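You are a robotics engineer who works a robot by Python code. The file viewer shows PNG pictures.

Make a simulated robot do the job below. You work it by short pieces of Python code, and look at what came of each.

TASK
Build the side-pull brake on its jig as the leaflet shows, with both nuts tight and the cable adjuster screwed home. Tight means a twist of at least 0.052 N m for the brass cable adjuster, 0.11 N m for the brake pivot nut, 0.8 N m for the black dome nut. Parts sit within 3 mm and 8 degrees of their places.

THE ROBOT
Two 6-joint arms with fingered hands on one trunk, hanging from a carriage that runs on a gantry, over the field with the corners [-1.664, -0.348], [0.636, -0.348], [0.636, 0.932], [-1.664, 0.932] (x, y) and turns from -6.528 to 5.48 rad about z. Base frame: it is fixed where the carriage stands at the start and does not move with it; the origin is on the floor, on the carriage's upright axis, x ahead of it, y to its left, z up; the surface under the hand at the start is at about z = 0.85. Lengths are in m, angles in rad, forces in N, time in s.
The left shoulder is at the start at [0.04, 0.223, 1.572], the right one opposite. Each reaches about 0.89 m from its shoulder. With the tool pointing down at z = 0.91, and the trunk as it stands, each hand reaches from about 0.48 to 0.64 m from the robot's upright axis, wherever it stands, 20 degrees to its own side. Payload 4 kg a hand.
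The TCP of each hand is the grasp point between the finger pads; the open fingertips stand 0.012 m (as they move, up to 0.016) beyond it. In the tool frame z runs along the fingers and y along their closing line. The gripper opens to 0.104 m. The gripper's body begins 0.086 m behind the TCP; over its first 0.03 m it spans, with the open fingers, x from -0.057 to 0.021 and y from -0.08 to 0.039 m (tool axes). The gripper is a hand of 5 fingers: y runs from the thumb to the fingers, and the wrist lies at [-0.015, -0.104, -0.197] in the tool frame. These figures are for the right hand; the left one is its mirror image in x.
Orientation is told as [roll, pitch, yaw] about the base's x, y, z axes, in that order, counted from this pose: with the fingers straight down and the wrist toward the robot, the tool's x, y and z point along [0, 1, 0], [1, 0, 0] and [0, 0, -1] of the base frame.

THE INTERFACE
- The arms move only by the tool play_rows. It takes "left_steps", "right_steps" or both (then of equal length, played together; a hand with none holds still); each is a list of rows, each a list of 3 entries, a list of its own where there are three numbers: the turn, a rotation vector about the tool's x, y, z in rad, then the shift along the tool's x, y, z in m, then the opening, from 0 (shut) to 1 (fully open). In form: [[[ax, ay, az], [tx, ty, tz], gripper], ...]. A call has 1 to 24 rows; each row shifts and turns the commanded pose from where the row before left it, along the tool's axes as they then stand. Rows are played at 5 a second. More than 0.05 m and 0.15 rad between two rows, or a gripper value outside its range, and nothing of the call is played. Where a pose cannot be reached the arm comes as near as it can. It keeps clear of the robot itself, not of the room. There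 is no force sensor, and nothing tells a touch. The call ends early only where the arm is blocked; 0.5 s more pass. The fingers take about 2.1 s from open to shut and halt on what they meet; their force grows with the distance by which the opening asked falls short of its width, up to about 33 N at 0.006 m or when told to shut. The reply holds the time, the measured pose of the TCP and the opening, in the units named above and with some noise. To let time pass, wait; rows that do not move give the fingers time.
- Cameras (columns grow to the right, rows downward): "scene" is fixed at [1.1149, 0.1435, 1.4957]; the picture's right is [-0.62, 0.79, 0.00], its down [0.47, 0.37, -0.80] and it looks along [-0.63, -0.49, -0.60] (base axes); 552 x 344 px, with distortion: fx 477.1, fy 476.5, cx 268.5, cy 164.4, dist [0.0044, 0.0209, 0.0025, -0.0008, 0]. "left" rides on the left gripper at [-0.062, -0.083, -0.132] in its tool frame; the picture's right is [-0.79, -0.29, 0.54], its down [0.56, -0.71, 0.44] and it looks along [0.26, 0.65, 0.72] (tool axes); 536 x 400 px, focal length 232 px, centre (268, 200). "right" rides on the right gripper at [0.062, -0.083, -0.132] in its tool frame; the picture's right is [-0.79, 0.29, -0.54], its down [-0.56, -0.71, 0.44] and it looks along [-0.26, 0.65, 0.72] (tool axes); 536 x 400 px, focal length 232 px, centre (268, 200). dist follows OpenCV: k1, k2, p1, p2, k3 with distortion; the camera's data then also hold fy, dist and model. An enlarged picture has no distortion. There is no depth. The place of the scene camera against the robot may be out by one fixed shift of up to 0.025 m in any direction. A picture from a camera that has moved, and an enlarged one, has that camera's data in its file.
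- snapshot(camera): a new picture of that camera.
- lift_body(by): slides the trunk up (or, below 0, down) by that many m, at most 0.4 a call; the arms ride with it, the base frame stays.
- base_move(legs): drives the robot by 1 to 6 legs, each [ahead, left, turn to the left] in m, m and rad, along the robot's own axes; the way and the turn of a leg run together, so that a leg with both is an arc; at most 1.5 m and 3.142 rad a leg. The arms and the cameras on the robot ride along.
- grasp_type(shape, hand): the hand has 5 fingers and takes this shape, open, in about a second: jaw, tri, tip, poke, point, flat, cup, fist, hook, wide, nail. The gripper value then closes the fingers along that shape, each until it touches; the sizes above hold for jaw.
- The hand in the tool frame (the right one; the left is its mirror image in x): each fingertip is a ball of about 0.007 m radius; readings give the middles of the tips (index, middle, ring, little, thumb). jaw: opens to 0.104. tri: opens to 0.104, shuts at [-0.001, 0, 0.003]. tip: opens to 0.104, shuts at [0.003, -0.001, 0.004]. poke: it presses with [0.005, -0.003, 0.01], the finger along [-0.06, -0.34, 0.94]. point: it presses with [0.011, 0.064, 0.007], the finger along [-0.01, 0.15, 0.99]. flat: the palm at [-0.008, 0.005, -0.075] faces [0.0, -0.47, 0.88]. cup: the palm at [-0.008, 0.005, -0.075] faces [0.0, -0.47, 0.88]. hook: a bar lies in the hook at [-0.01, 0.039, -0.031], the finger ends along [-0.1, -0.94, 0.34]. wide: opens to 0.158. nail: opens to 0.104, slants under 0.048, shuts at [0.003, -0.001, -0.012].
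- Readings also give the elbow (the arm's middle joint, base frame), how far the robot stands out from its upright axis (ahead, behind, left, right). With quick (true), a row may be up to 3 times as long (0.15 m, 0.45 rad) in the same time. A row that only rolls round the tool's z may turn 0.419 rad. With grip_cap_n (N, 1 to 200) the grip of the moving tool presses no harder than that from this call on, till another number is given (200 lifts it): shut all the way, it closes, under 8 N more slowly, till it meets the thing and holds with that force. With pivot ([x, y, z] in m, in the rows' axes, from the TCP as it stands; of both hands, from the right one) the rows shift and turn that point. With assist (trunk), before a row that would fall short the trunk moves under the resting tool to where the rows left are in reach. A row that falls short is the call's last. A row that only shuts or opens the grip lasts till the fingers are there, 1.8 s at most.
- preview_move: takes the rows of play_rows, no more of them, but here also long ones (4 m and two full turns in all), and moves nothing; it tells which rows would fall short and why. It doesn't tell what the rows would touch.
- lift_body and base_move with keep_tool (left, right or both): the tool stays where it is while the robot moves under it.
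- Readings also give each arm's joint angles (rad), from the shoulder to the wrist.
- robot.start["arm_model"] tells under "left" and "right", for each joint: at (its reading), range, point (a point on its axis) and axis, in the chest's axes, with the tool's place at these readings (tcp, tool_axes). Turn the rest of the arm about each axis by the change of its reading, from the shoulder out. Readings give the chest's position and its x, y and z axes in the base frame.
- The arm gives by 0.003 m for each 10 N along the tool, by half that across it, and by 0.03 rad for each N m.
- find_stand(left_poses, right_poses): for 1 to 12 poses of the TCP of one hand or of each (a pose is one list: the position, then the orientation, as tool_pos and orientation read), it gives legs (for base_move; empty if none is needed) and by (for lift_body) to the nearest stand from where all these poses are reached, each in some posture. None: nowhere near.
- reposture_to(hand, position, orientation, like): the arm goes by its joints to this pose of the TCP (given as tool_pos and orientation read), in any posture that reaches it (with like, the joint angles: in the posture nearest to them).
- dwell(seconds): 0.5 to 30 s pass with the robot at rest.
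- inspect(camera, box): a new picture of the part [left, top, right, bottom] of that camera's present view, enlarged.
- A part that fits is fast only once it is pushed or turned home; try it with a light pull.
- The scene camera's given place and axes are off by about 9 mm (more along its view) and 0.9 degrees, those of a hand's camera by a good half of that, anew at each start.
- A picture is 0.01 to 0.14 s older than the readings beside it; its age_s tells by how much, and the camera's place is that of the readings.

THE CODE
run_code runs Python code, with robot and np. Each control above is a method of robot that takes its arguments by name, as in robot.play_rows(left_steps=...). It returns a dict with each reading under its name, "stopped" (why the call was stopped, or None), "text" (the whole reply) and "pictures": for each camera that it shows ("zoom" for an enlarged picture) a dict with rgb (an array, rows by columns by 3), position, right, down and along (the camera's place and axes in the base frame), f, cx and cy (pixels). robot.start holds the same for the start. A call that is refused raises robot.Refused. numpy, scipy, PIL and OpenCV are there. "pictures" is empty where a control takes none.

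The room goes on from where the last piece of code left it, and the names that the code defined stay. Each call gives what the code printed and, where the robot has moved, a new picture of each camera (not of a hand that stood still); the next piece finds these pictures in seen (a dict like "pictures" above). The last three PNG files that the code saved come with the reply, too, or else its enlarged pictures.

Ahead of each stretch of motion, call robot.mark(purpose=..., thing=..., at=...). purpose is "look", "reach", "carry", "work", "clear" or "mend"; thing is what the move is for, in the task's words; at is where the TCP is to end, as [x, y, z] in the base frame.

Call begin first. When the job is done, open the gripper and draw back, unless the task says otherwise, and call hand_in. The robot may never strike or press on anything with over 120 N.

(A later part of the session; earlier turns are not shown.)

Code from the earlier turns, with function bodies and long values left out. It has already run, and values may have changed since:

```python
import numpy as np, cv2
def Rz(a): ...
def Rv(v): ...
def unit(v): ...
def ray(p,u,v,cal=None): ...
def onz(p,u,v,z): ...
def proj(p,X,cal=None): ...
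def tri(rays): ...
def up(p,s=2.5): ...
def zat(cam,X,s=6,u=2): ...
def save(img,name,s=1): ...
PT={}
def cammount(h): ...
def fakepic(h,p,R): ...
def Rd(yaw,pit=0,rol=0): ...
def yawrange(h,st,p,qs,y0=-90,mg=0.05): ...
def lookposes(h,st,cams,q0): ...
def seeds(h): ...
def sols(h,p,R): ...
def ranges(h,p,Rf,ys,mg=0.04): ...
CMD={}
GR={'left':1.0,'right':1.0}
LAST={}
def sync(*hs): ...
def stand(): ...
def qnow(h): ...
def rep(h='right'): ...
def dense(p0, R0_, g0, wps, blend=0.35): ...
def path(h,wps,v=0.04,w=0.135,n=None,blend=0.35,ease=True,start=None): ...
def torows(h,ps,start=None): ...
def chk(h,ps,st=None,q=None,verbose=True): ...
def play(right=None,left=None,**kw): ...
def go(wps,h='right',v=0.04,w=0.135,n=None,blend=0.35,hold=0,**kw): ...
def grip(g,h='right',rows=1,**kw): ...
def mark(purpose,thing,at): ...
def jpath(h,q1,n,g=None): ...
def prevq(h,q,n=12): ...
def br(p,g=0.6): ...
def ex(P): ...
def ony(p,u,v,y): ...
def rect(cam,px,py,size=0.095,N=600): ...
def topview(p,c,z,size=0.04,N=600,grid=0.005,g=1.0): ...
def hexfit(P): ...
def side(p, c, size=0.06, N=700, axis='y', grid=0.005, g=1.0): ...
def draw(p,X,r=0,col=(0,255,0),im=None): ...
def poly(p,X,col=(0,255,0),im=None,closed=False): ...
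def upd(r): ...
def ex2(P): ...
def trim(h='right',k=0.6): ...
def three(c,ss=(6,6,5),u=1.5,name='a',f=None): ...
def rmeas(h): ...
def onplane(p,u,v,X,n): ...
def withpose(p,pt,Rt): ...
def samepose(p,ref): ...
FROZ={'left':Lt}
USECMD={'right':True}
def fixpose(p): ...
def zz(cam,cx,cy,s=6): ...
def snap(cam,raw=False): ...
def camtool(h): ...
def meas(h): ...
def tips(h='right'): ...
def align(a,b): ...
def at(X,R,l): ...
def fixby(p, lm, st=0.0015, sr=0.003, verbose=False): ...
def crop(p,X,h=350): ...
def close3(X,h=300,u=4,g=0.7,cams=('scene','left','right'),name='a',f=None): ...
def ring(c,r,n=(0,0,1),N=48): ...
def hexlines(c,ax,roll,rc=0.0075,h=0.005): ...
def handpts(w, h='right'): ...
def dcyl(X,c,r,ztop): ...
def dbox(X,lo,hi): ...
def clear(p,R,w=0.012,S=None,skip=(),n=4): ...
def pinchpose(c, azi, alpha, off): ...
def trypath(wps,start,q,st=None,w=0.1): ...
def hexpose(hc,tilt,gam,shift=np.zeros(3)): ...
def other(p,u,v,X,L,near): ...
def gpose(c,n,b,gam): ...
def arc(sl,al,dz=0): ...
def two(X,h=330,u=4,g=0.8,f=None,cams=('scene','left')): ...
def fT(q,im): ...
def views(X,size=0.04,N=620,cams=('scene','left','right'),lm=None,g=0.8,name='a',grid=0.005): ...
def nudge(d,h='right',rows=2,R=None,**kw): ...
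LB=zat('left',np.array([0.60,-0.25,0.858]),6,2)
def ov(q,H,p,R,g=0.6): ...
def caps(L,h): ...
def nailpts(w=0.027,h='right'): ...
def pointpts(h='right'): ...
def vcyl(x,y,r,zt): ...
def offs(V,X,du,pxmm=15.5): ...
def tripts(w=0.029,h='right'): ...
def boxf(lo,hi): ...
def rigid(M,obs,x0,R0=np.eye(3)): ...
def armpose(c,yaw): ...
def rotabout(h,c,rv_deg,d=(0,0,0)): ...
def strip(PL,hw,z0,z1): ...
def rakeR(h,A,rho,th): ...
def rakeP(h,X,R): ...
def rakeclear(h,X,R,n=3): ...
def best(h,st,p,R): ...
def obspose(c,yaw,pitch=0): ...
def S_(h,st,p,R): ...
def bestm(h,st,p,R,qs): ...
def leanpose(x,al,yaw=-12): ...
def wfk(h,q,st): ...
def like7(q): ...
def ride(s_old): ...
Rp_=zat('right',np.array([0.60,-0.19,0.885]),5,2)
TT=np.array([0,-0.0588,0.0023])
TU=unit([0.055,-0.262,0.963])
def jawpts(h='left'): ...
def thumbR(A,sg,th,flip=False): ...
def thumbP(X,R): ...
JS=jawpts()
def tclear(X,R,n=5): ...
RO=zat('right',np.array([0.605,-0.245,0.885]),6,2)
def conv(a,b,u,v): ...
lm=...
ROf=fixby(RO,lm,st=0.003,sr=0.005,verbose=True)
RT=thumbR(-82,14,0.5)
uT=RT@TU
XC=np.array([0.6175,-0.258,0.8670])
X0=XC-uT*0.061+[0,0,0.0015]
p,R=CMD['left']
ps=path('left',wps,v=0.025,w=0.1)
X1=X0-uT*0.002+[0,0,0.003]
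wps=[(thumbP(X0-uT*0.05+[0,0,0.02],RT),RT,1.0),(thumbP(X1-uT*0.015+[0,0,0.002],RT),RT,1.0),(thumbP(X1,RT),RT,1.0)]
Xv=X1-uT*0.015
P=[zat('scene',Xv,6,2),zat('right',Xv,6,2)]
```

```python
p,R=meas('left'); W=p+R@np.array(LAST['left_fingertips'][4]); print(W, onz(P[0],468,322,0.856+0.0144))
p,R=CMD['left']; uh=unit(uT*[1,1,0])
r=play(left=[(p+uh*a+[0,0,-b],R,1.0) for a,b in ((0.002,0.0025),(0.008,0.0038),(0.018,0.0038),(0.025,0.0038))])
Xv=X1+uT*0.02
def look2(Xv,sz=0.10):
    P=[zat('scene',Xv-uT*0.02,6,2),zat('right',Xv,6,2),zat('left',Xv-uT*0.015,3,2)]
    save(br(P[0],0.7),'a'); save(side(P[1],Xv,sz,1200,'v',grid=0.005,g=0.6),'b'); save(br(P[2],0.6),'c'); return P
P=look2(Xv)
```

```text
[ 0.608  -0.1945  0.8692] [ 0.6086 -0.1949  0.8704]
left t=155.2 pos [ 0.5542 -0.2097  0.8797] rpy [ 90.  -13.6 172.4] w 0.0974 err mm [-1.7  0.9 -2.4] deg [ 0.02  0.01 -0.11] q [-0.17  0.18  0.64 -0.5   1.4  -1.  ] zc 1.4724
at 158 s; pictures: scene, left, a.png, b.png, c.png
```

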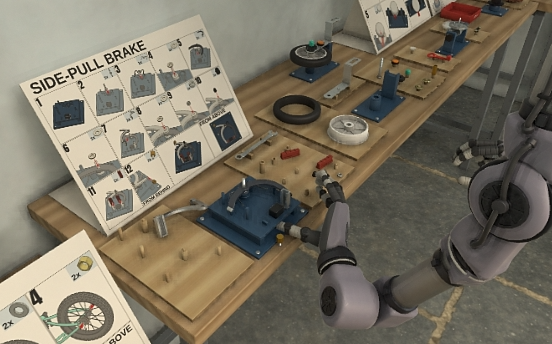

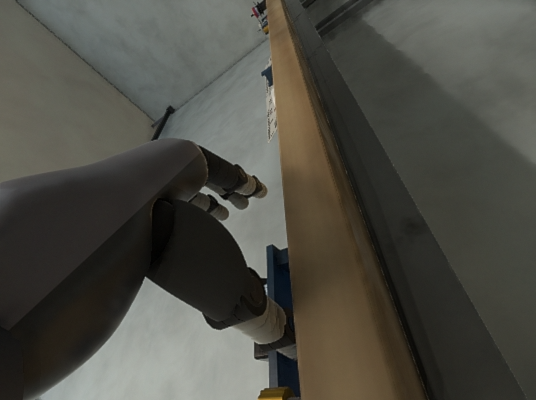

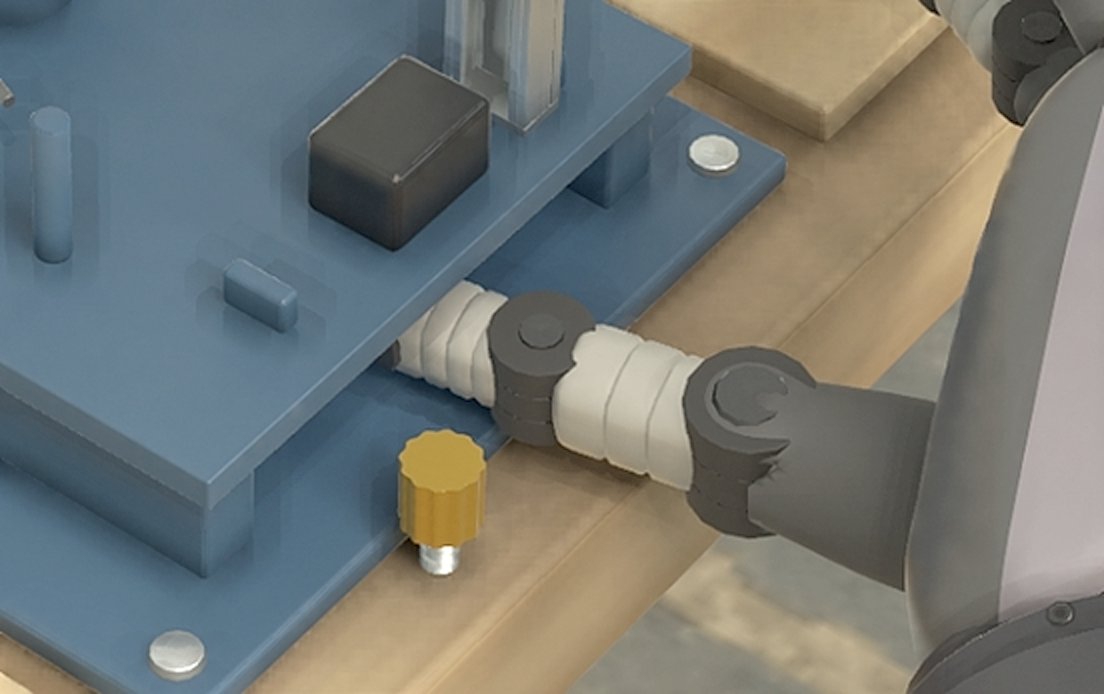

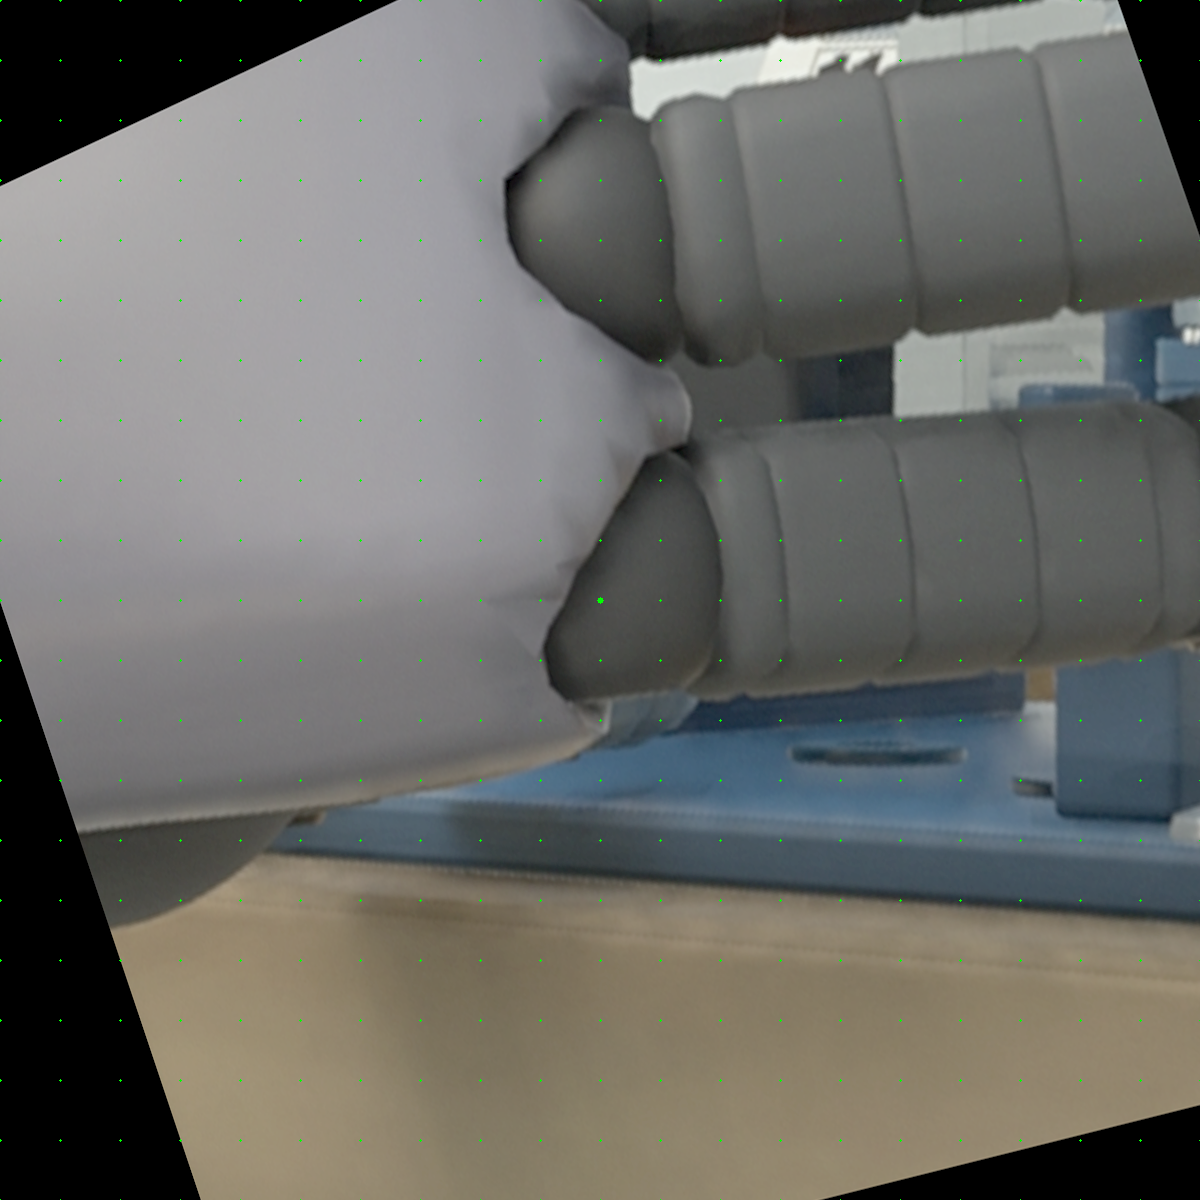

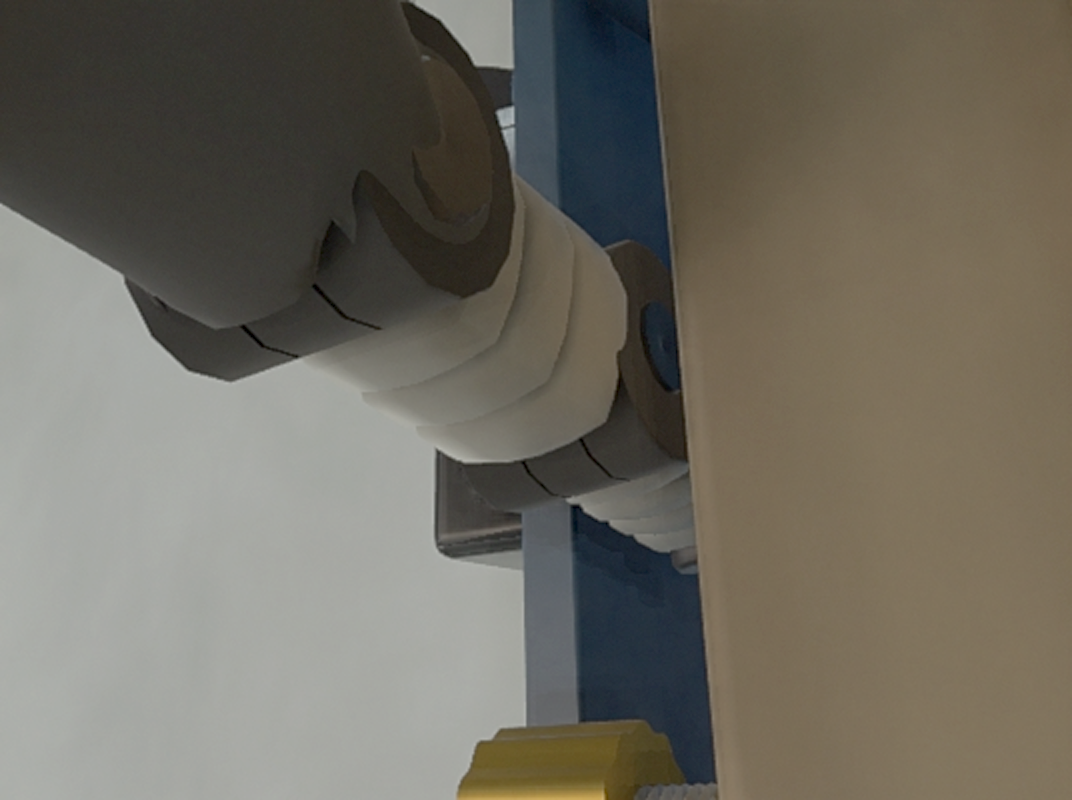

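```python
p,R=CMD['left']
r=play(left=[(p+uh*a+[0,0,-b],R,1.0) for a,b in ((0.003,0.0008),(0.008,0.0008),(0.015,0.0008),(0.022,0.0008))])
print(LAST['left_fingertips'][4])
p,R=meas('left'); Xv=p+R@TT; print(Xv); Xv[2]=0.867
P=look2(Xv,0.08)
```

```text
left t=161.2 pos [ 0.5587 -0.2308  0.8793] rpy [ 90.  -13.6 172.4] w 0.0974 err mm [-0.2  1.6 -2. ] deg [-0.03 -0.05 -0.11] q [-0.1   0.19  0.55 -0.51  1.41 -0.99] zc 1.4724
[-0.0004, -0.0591, 0.0009]
[ 0.6151 -0.2407  0.8655]
at 164 s; pictures: scene, left, a.png, b.png, c.png
```

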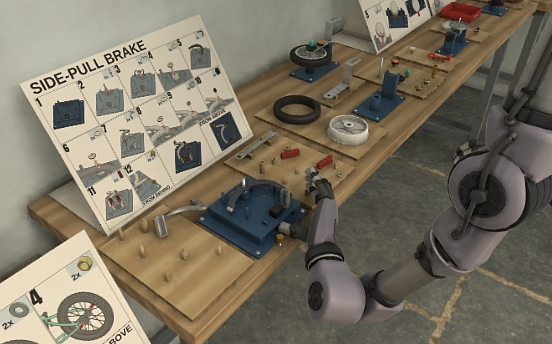

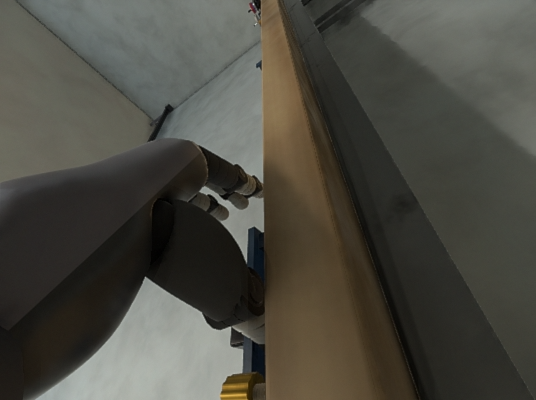

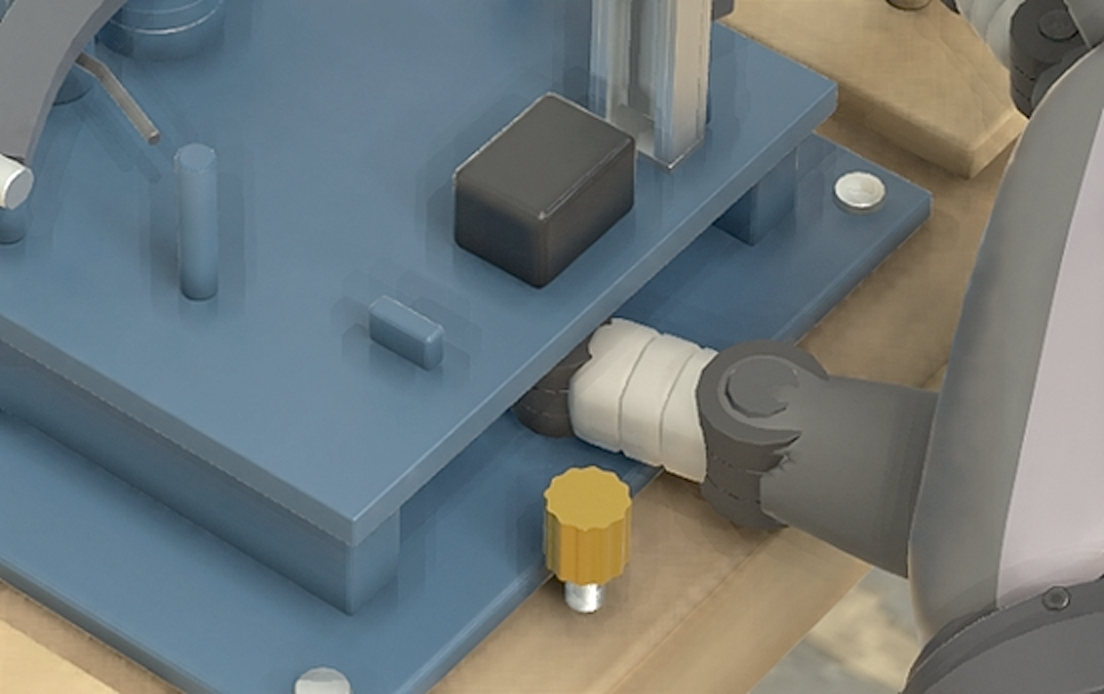

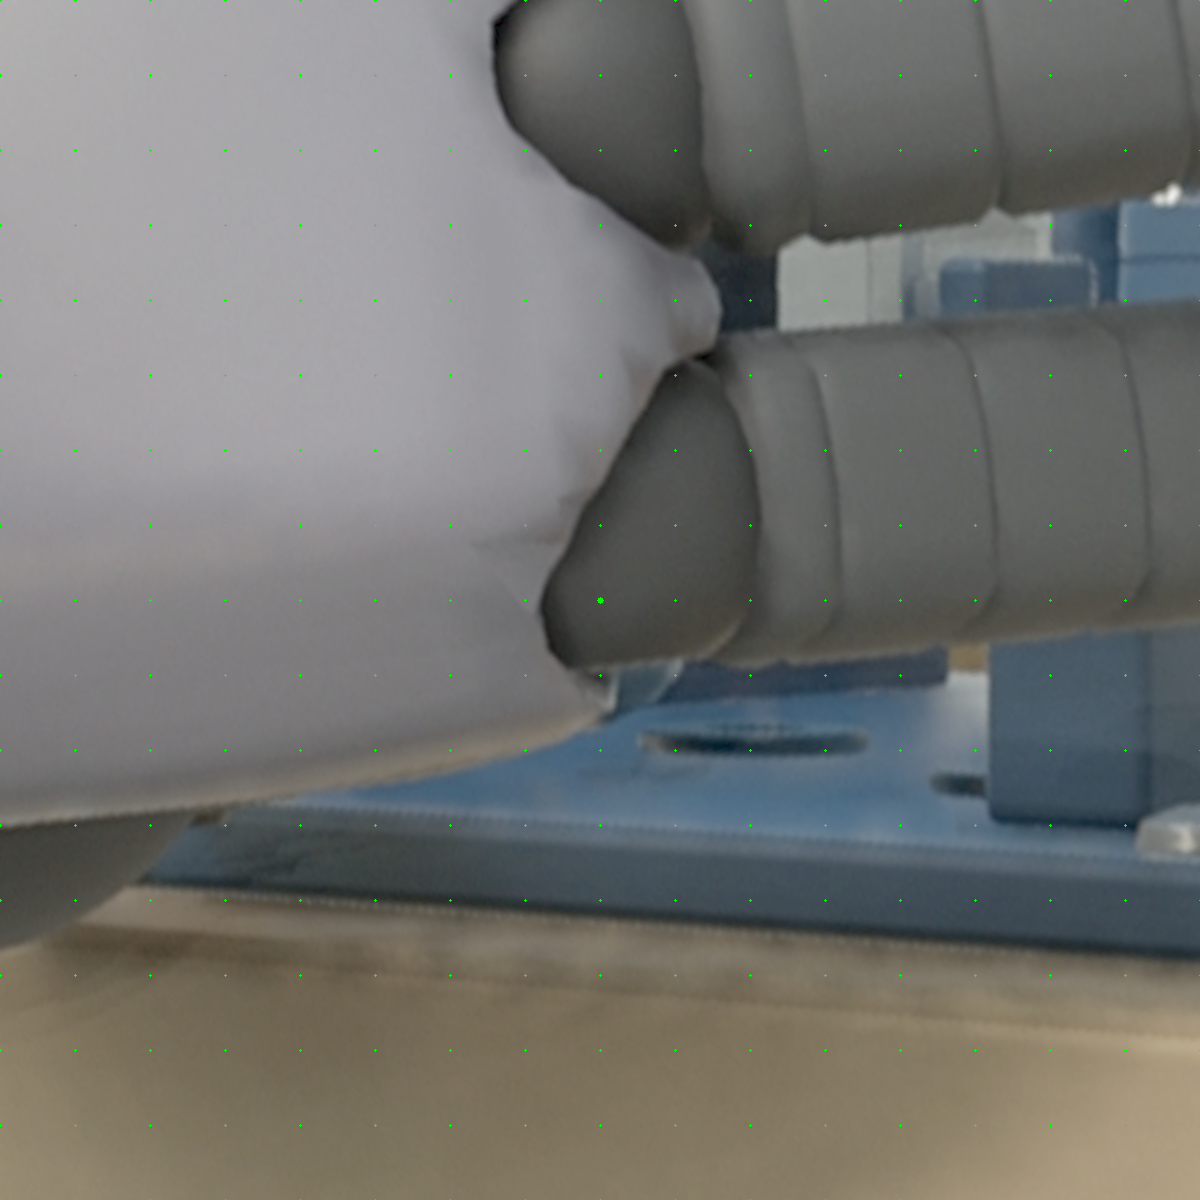

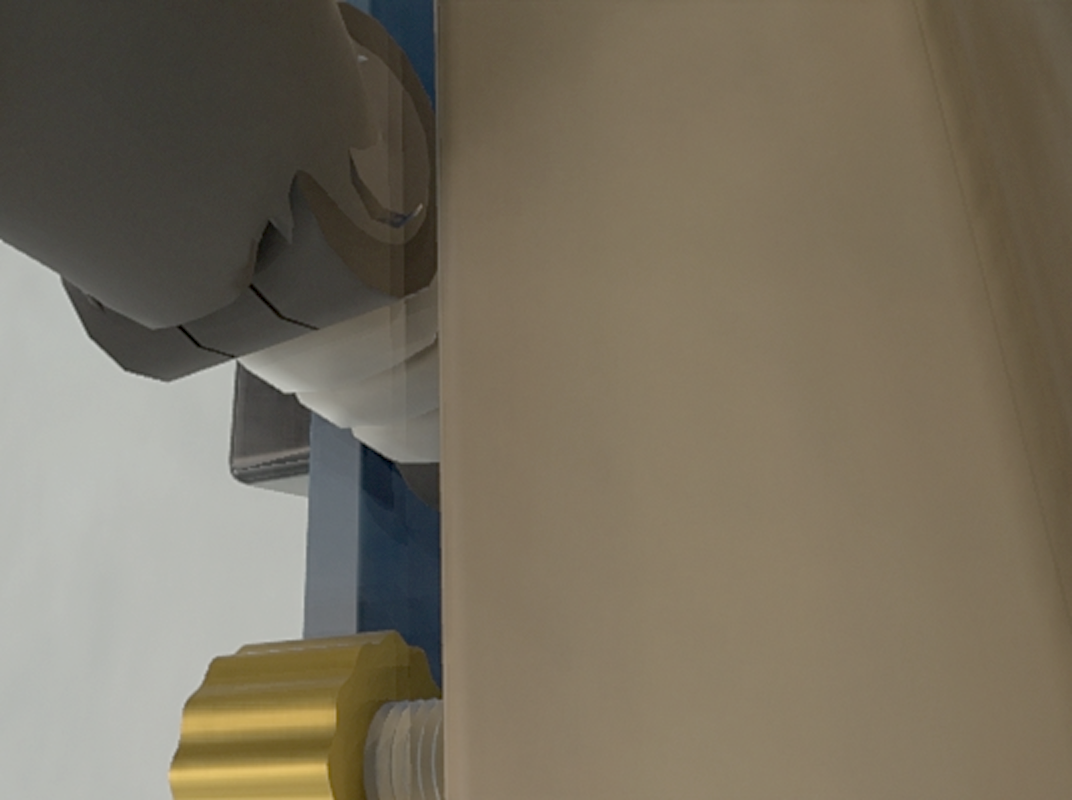

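```python
p,R=CMD['left']
r=play(left=[(p+uh*a+[0,0,-b],R,1.0) for a,b in ((0.005,0),(0.010,0),(0.015,0),(0.018,0))])
print(LAST['left_fingertips'][4])
p,R=meas('left'); print(p+R@TT); Xv=np.array([0.619,-0.2615,0.862])
P=look2(Xv,0.06)
```

```text
left t=167.5 pos [ 0.5606 -0.2492  0.8789] rpy [ 89.9 -13.6 172.5] w 0.0973 err mm [-0.9  1.  -2.4] deg [ 0.11 -0.07 -0.02] q [-0.04  0.2   0.47 -0.51  1.43 -0.99] zc 1.4724
[0.0009, -0.0586, 0.0024]
[ 0.617 -0.259  0.865]
at 171 s; pictures: scene, left, a.png, b.png, c.png
```

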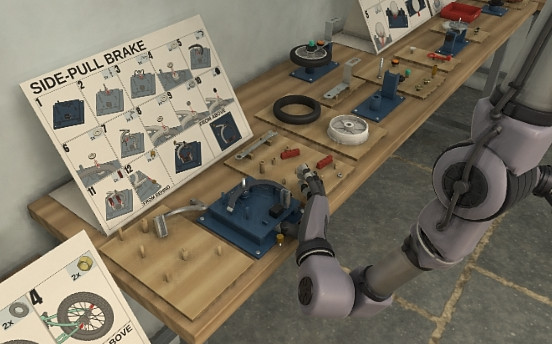

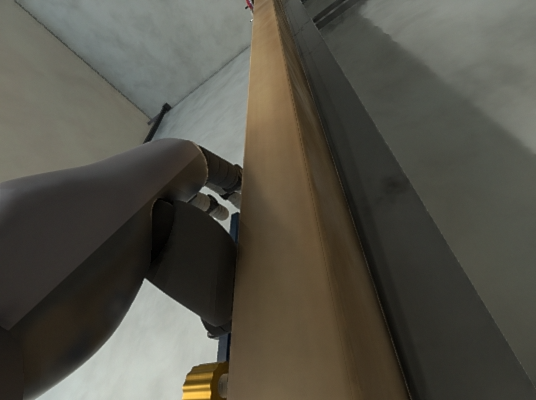

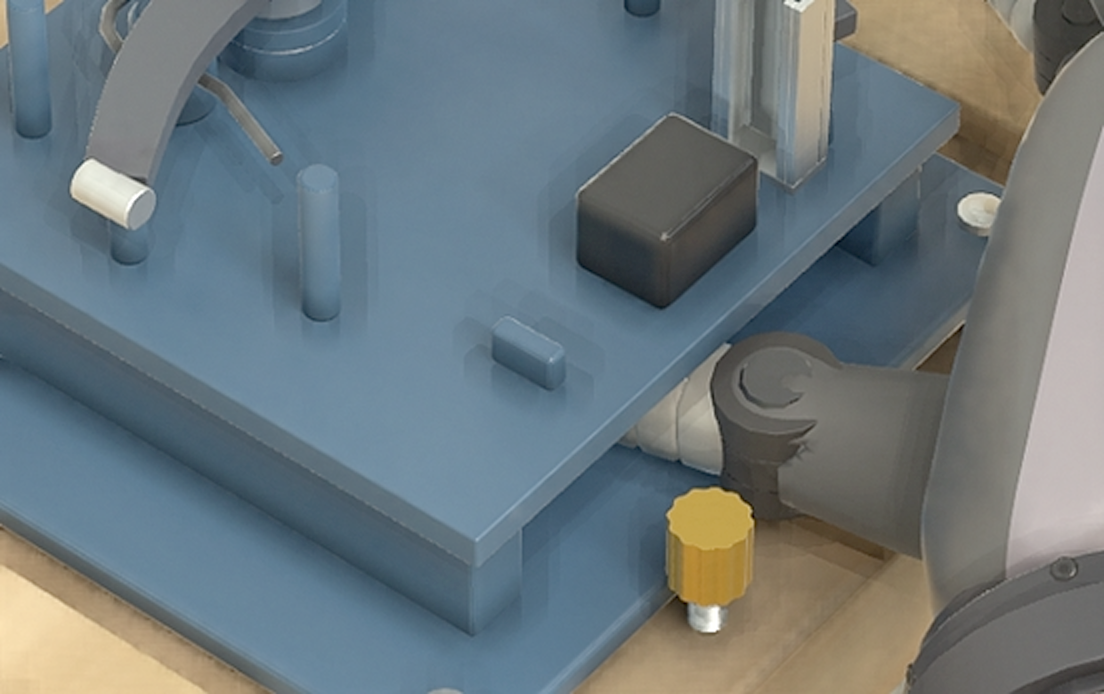

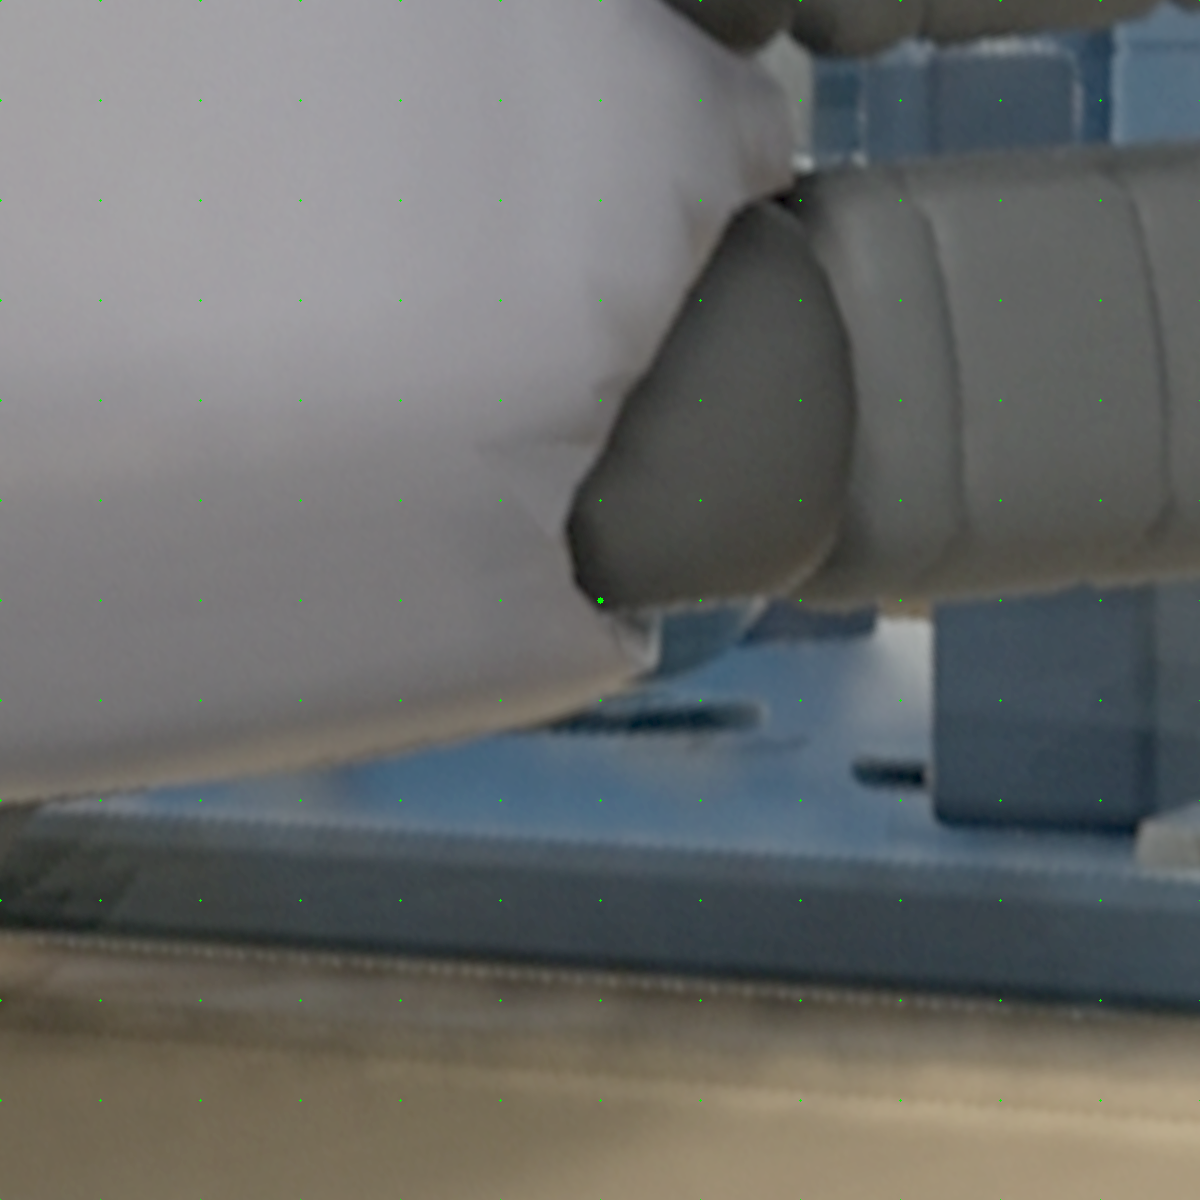

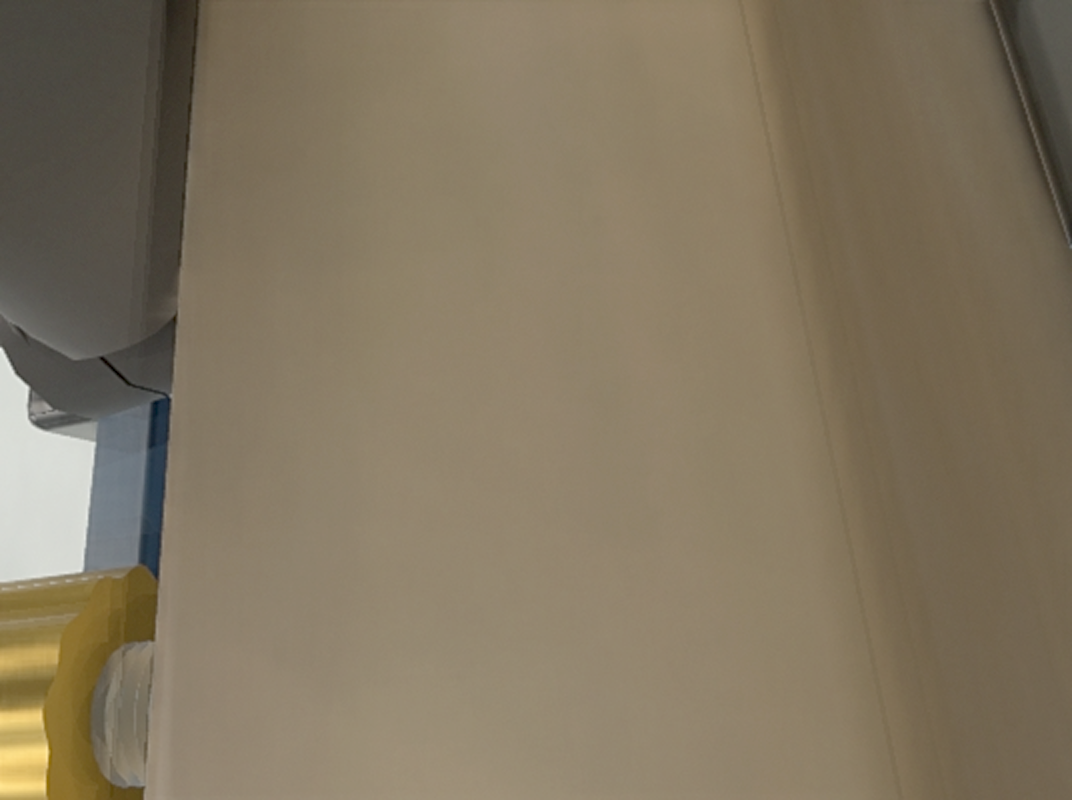

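```python
mark('work','washer under the jig plate',thumbP([0.573,-0.2045,0.865],RT))
p,R=CMD['left']; piv=p+R@TT-uT*0.056; Lf=np.array([-uh[1],uh[0],0])
q1,R1=rotabout('left',piv,Lf*1.4); q2,R2=rotabout('left',piv,Lf*2.6)
r=play(left=[(q1,R1,1.0),(q2,R2,1.0),(q2,R2,1.0)]+[(q2-uh*a,R2,1.0) for a in (0.003,0.008,0.015)])
print(LAST['left_fingertips'][4])
p,R=meas('left'); print(p+R@TT); Xv=np.array([0.617,-0.25,0.862])
P=look2(Xv,0.06)
```

```text
left t=173.1 pos [ 0.5596 -0.2365  0.8775] rpy [ 87.3 -14.3 173.2] w 0.0925 err mm [ 0.2 -0.6 -2.1] deg [ 0.12 -0.07  0.07] q [-0.12  0.2   0.61 -0.51  1.35 -0.93] zc 1.4724
[-0.0006, -0.0542, 0.0019]
[ 0.6159 -0.2456  0.8629]
at 176 s; pictures: scene, left, a.png, b.png, c.png
```

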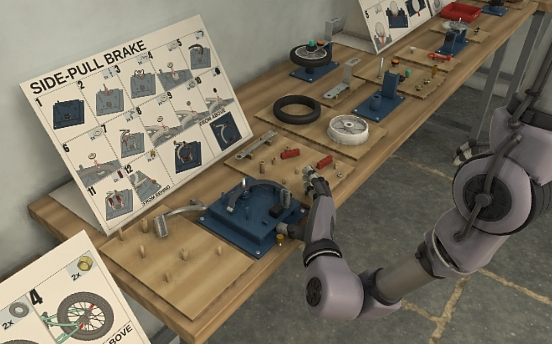

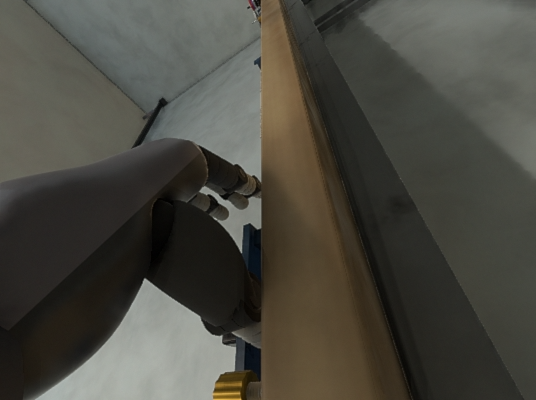

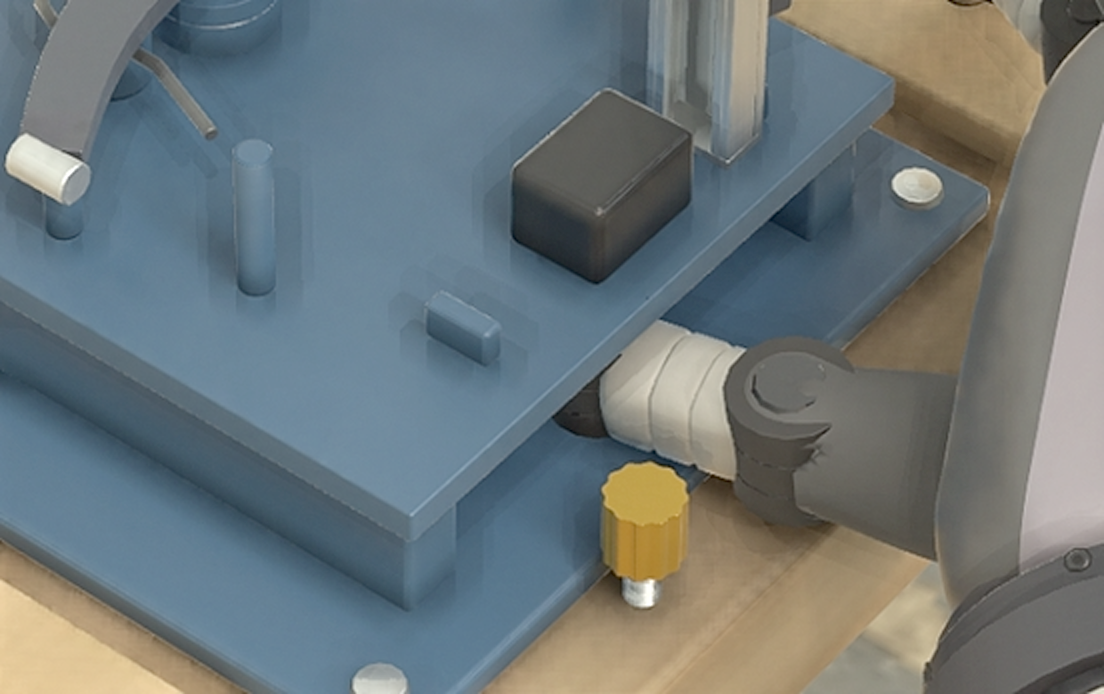

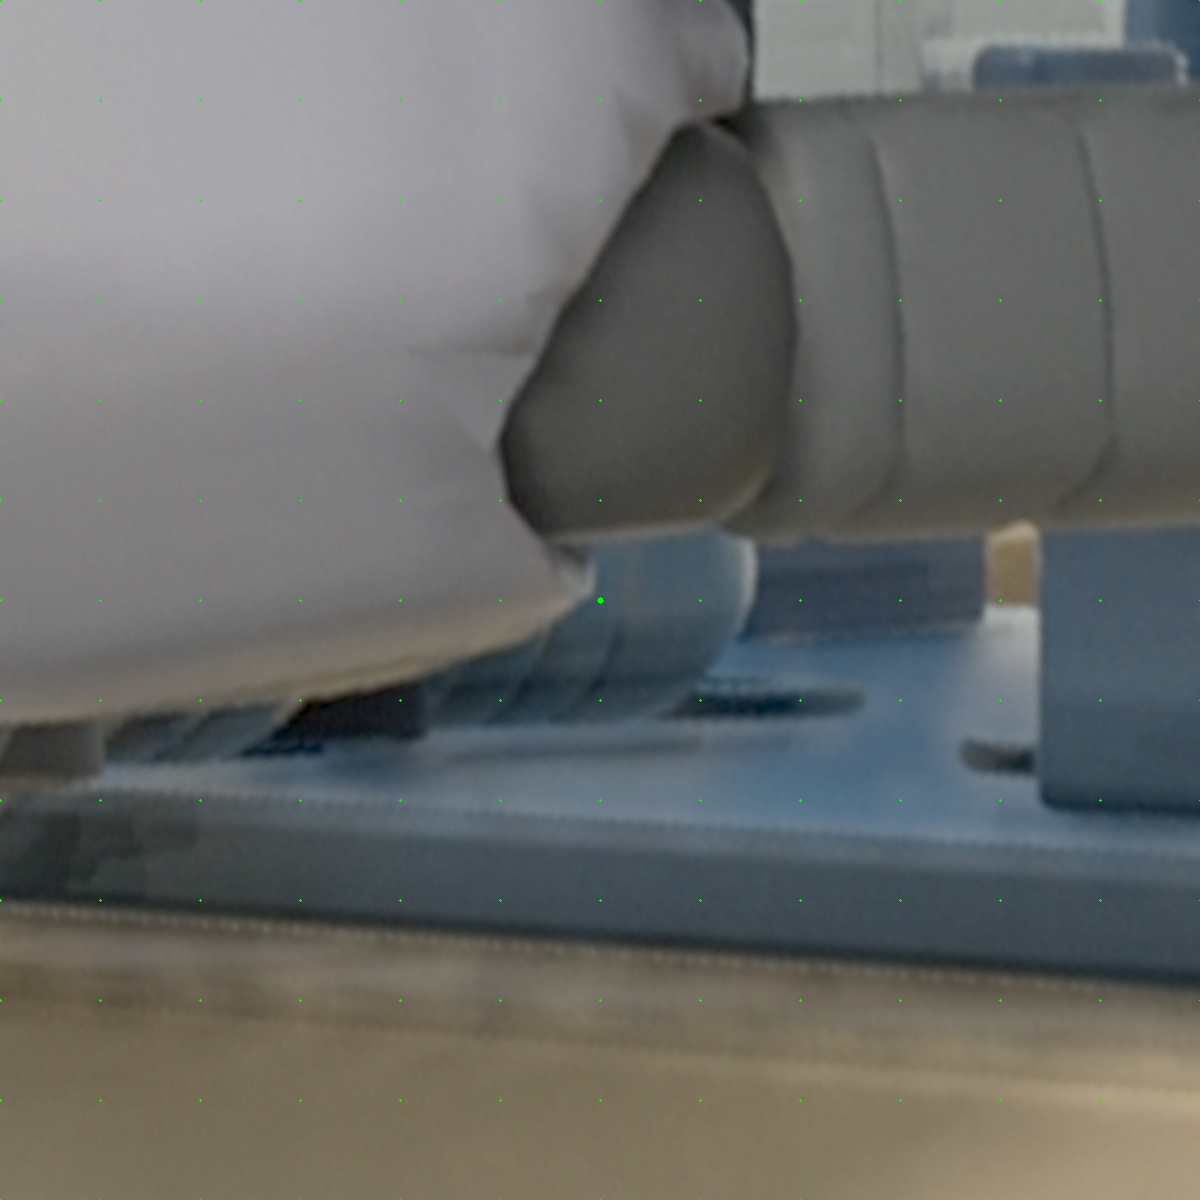

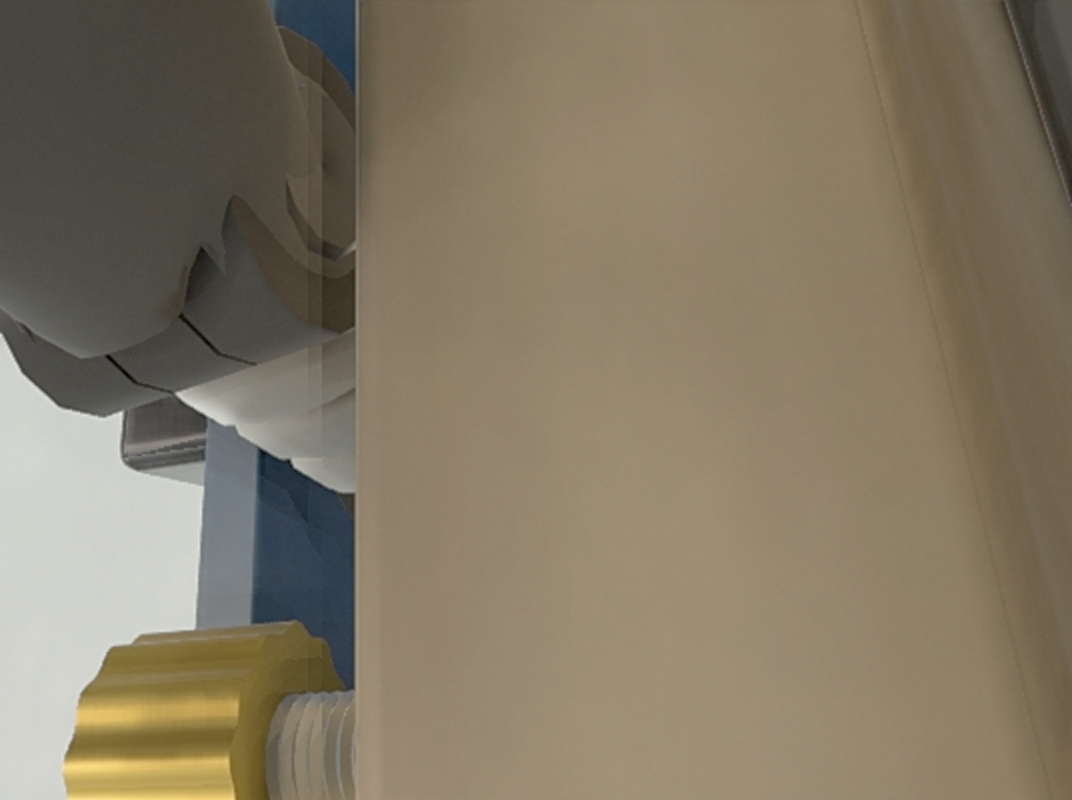

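```python
mark('mend','washer under the jig plate',thumbP([0.620,-0.262,0.866],RT))
p0=q2.copy(); 
# pose at full depth before the pitch
pI,RI=piv+R2.T.T@np.zeros(3),None
Q=Rv(np.radians(Lf*2.6)); pI=piv+Q.T@(q2-piv); RI=Q.T@R2
Qz=Rz(np.radians(3.0)); pJ=piv+Qz@(pI-piv)+uh*0.002; RJ=Qz@RI
r=play(left=[(pI-uh*0.015,RI,1.0),(pI-uh*0.015,RI,1.0)]+[(pJ-uh*a,RJ,1.0) for a in (0.013,0.008,0.003,0,0)])
print(LAST['left_fingertips'][4])
p,R=meas('left'); print(p+R@TT); Xv=np.array([0.619,-0.2615,0.862])
P=look2(Xv,0.06)
```

```text
left t=178.7 pos [ 0.5641 -0.2564  0.8785] rpy [ 89.7 -13.5 175.5] w 0.0967 err mm [-0.1 -1.7 -2.8] deg [ 0.28 -0.14 -0.06] q [-0.05  0.18  0.51 -0.47  1.38 -1.  ] zc 1.4725
[0.0008, -0.0591, 0.0019]
[ 0.6207 -0.2633  0.8648]
at 182 s; pictures: scene, left, a.png, b.png, c.png
```

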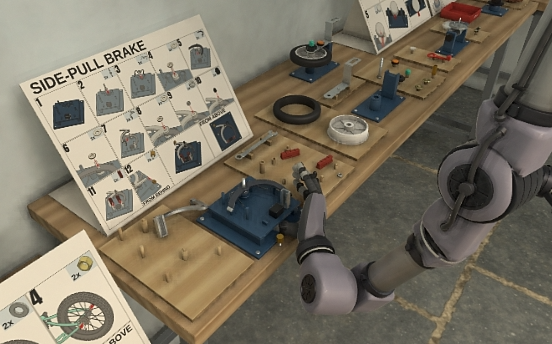

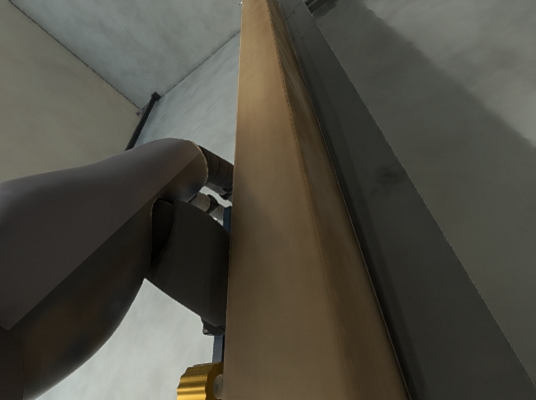

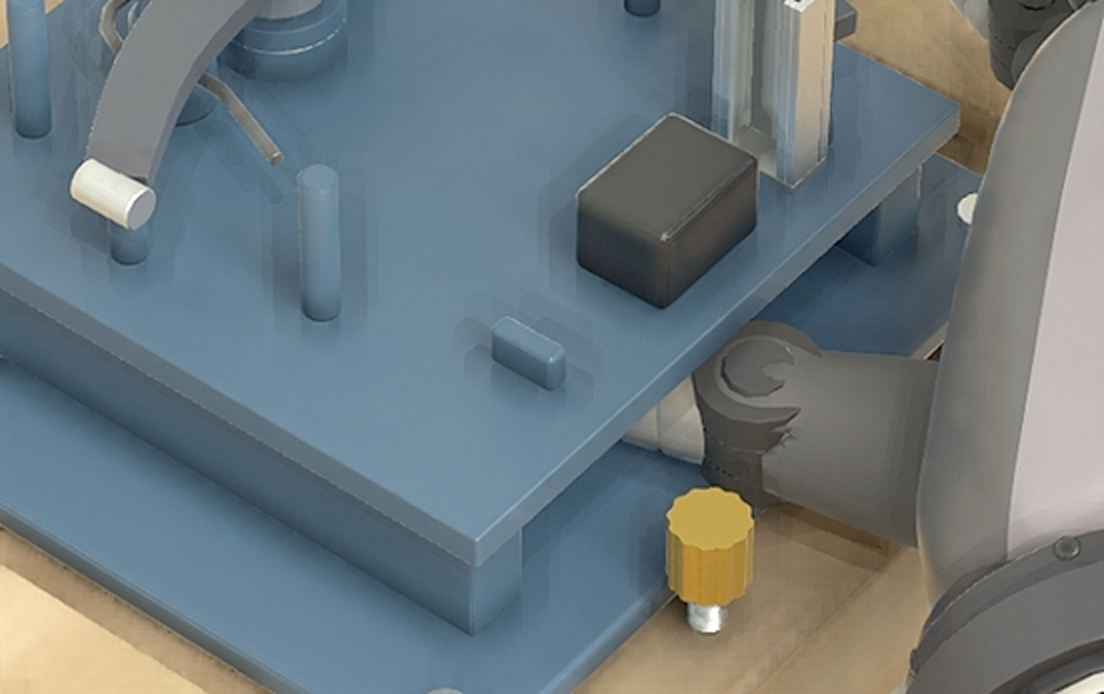

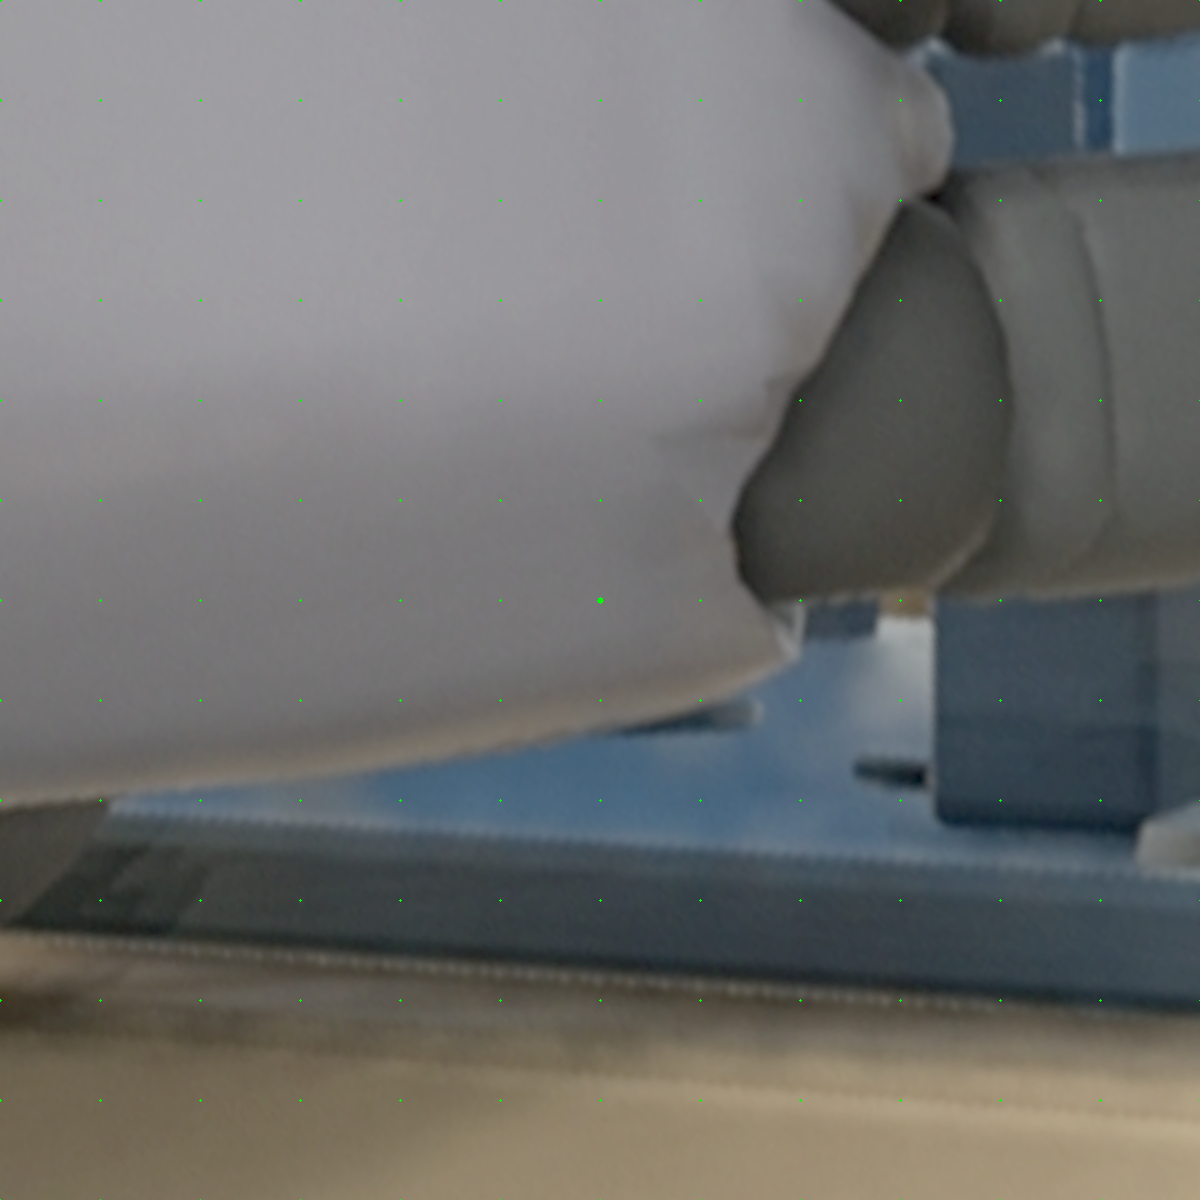

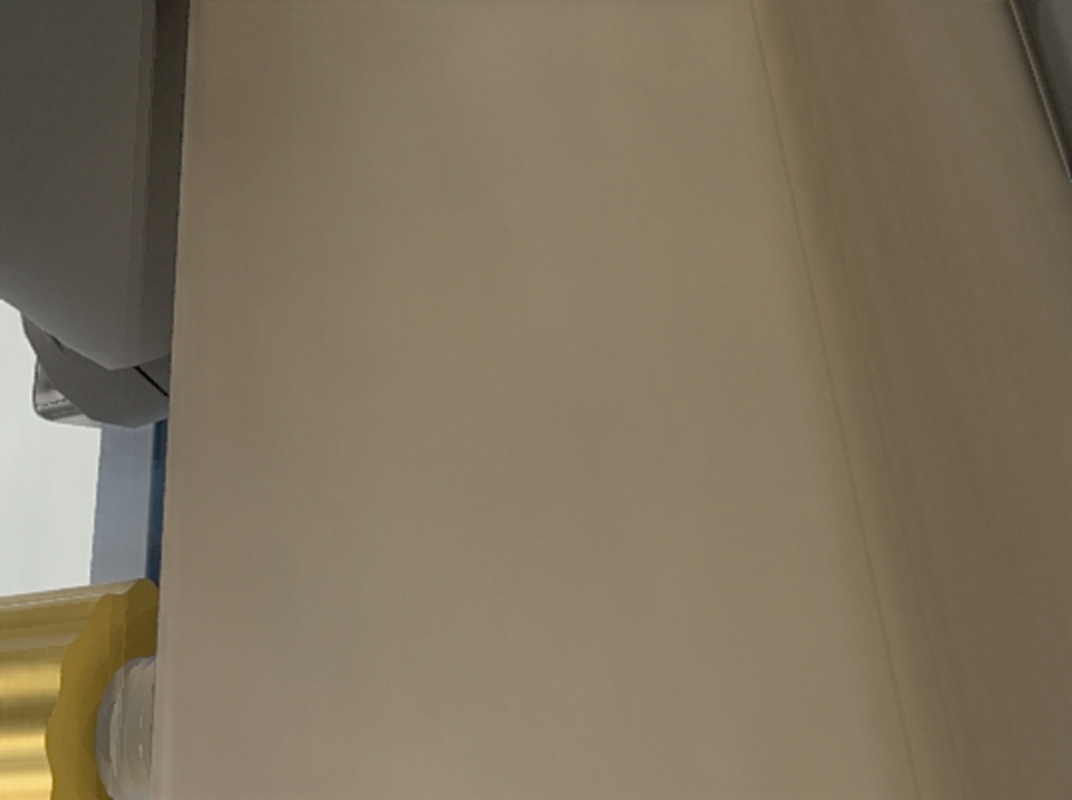

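```python
p,R=CMD['left']; uT=R@TU; uh=unit(uT*[1,1,0]); piv=p+R@TT-uT*0.054; Lf=np.array([-uh[1],uh[0],0]); pJ,RJ=p,R
q1,R1=rotabout('left',piv,Lf*1.3); q2,R2=rotabout('left',piv,Lf*2.4,-uh*0.8)
r=play(left=[(q1,R1,1.0),(q2,R2,1.0),(q2,R2,1.0)])
print(LAST['left_fingertips'][4])
p,R=meas('left'); print(p+R@TT)
def look1(Xv,sz=0.06):
    P=[zat('scene',Xv-uT*0.03,6,2),zat('right',Xv,6,2)]
    save(br(P[0],0.7),'a'); save(side(P[1],Xv,sz,1200,'v',grid=0.005,g=0.6)[300:1000],'b'); return P
P=look1(Xv)
```

```text
left t=184.7 pos [ 0.5641 -0.2548  0.8776] rpy [ 87.6 -14.  176.1] w 0.0926 err mm [-0.  -0.4 -2.1] deg [-0.01 -0.31  0.01] q [-0.09  0.19  0.59 -0.47  1.32 -0.96] zc 1.4724
[-0.001, -0.0557, 0.0024]
[ 0.6208 -0.261   0.8634]
at 187 s; pictures: scene, a.png, b.png
```

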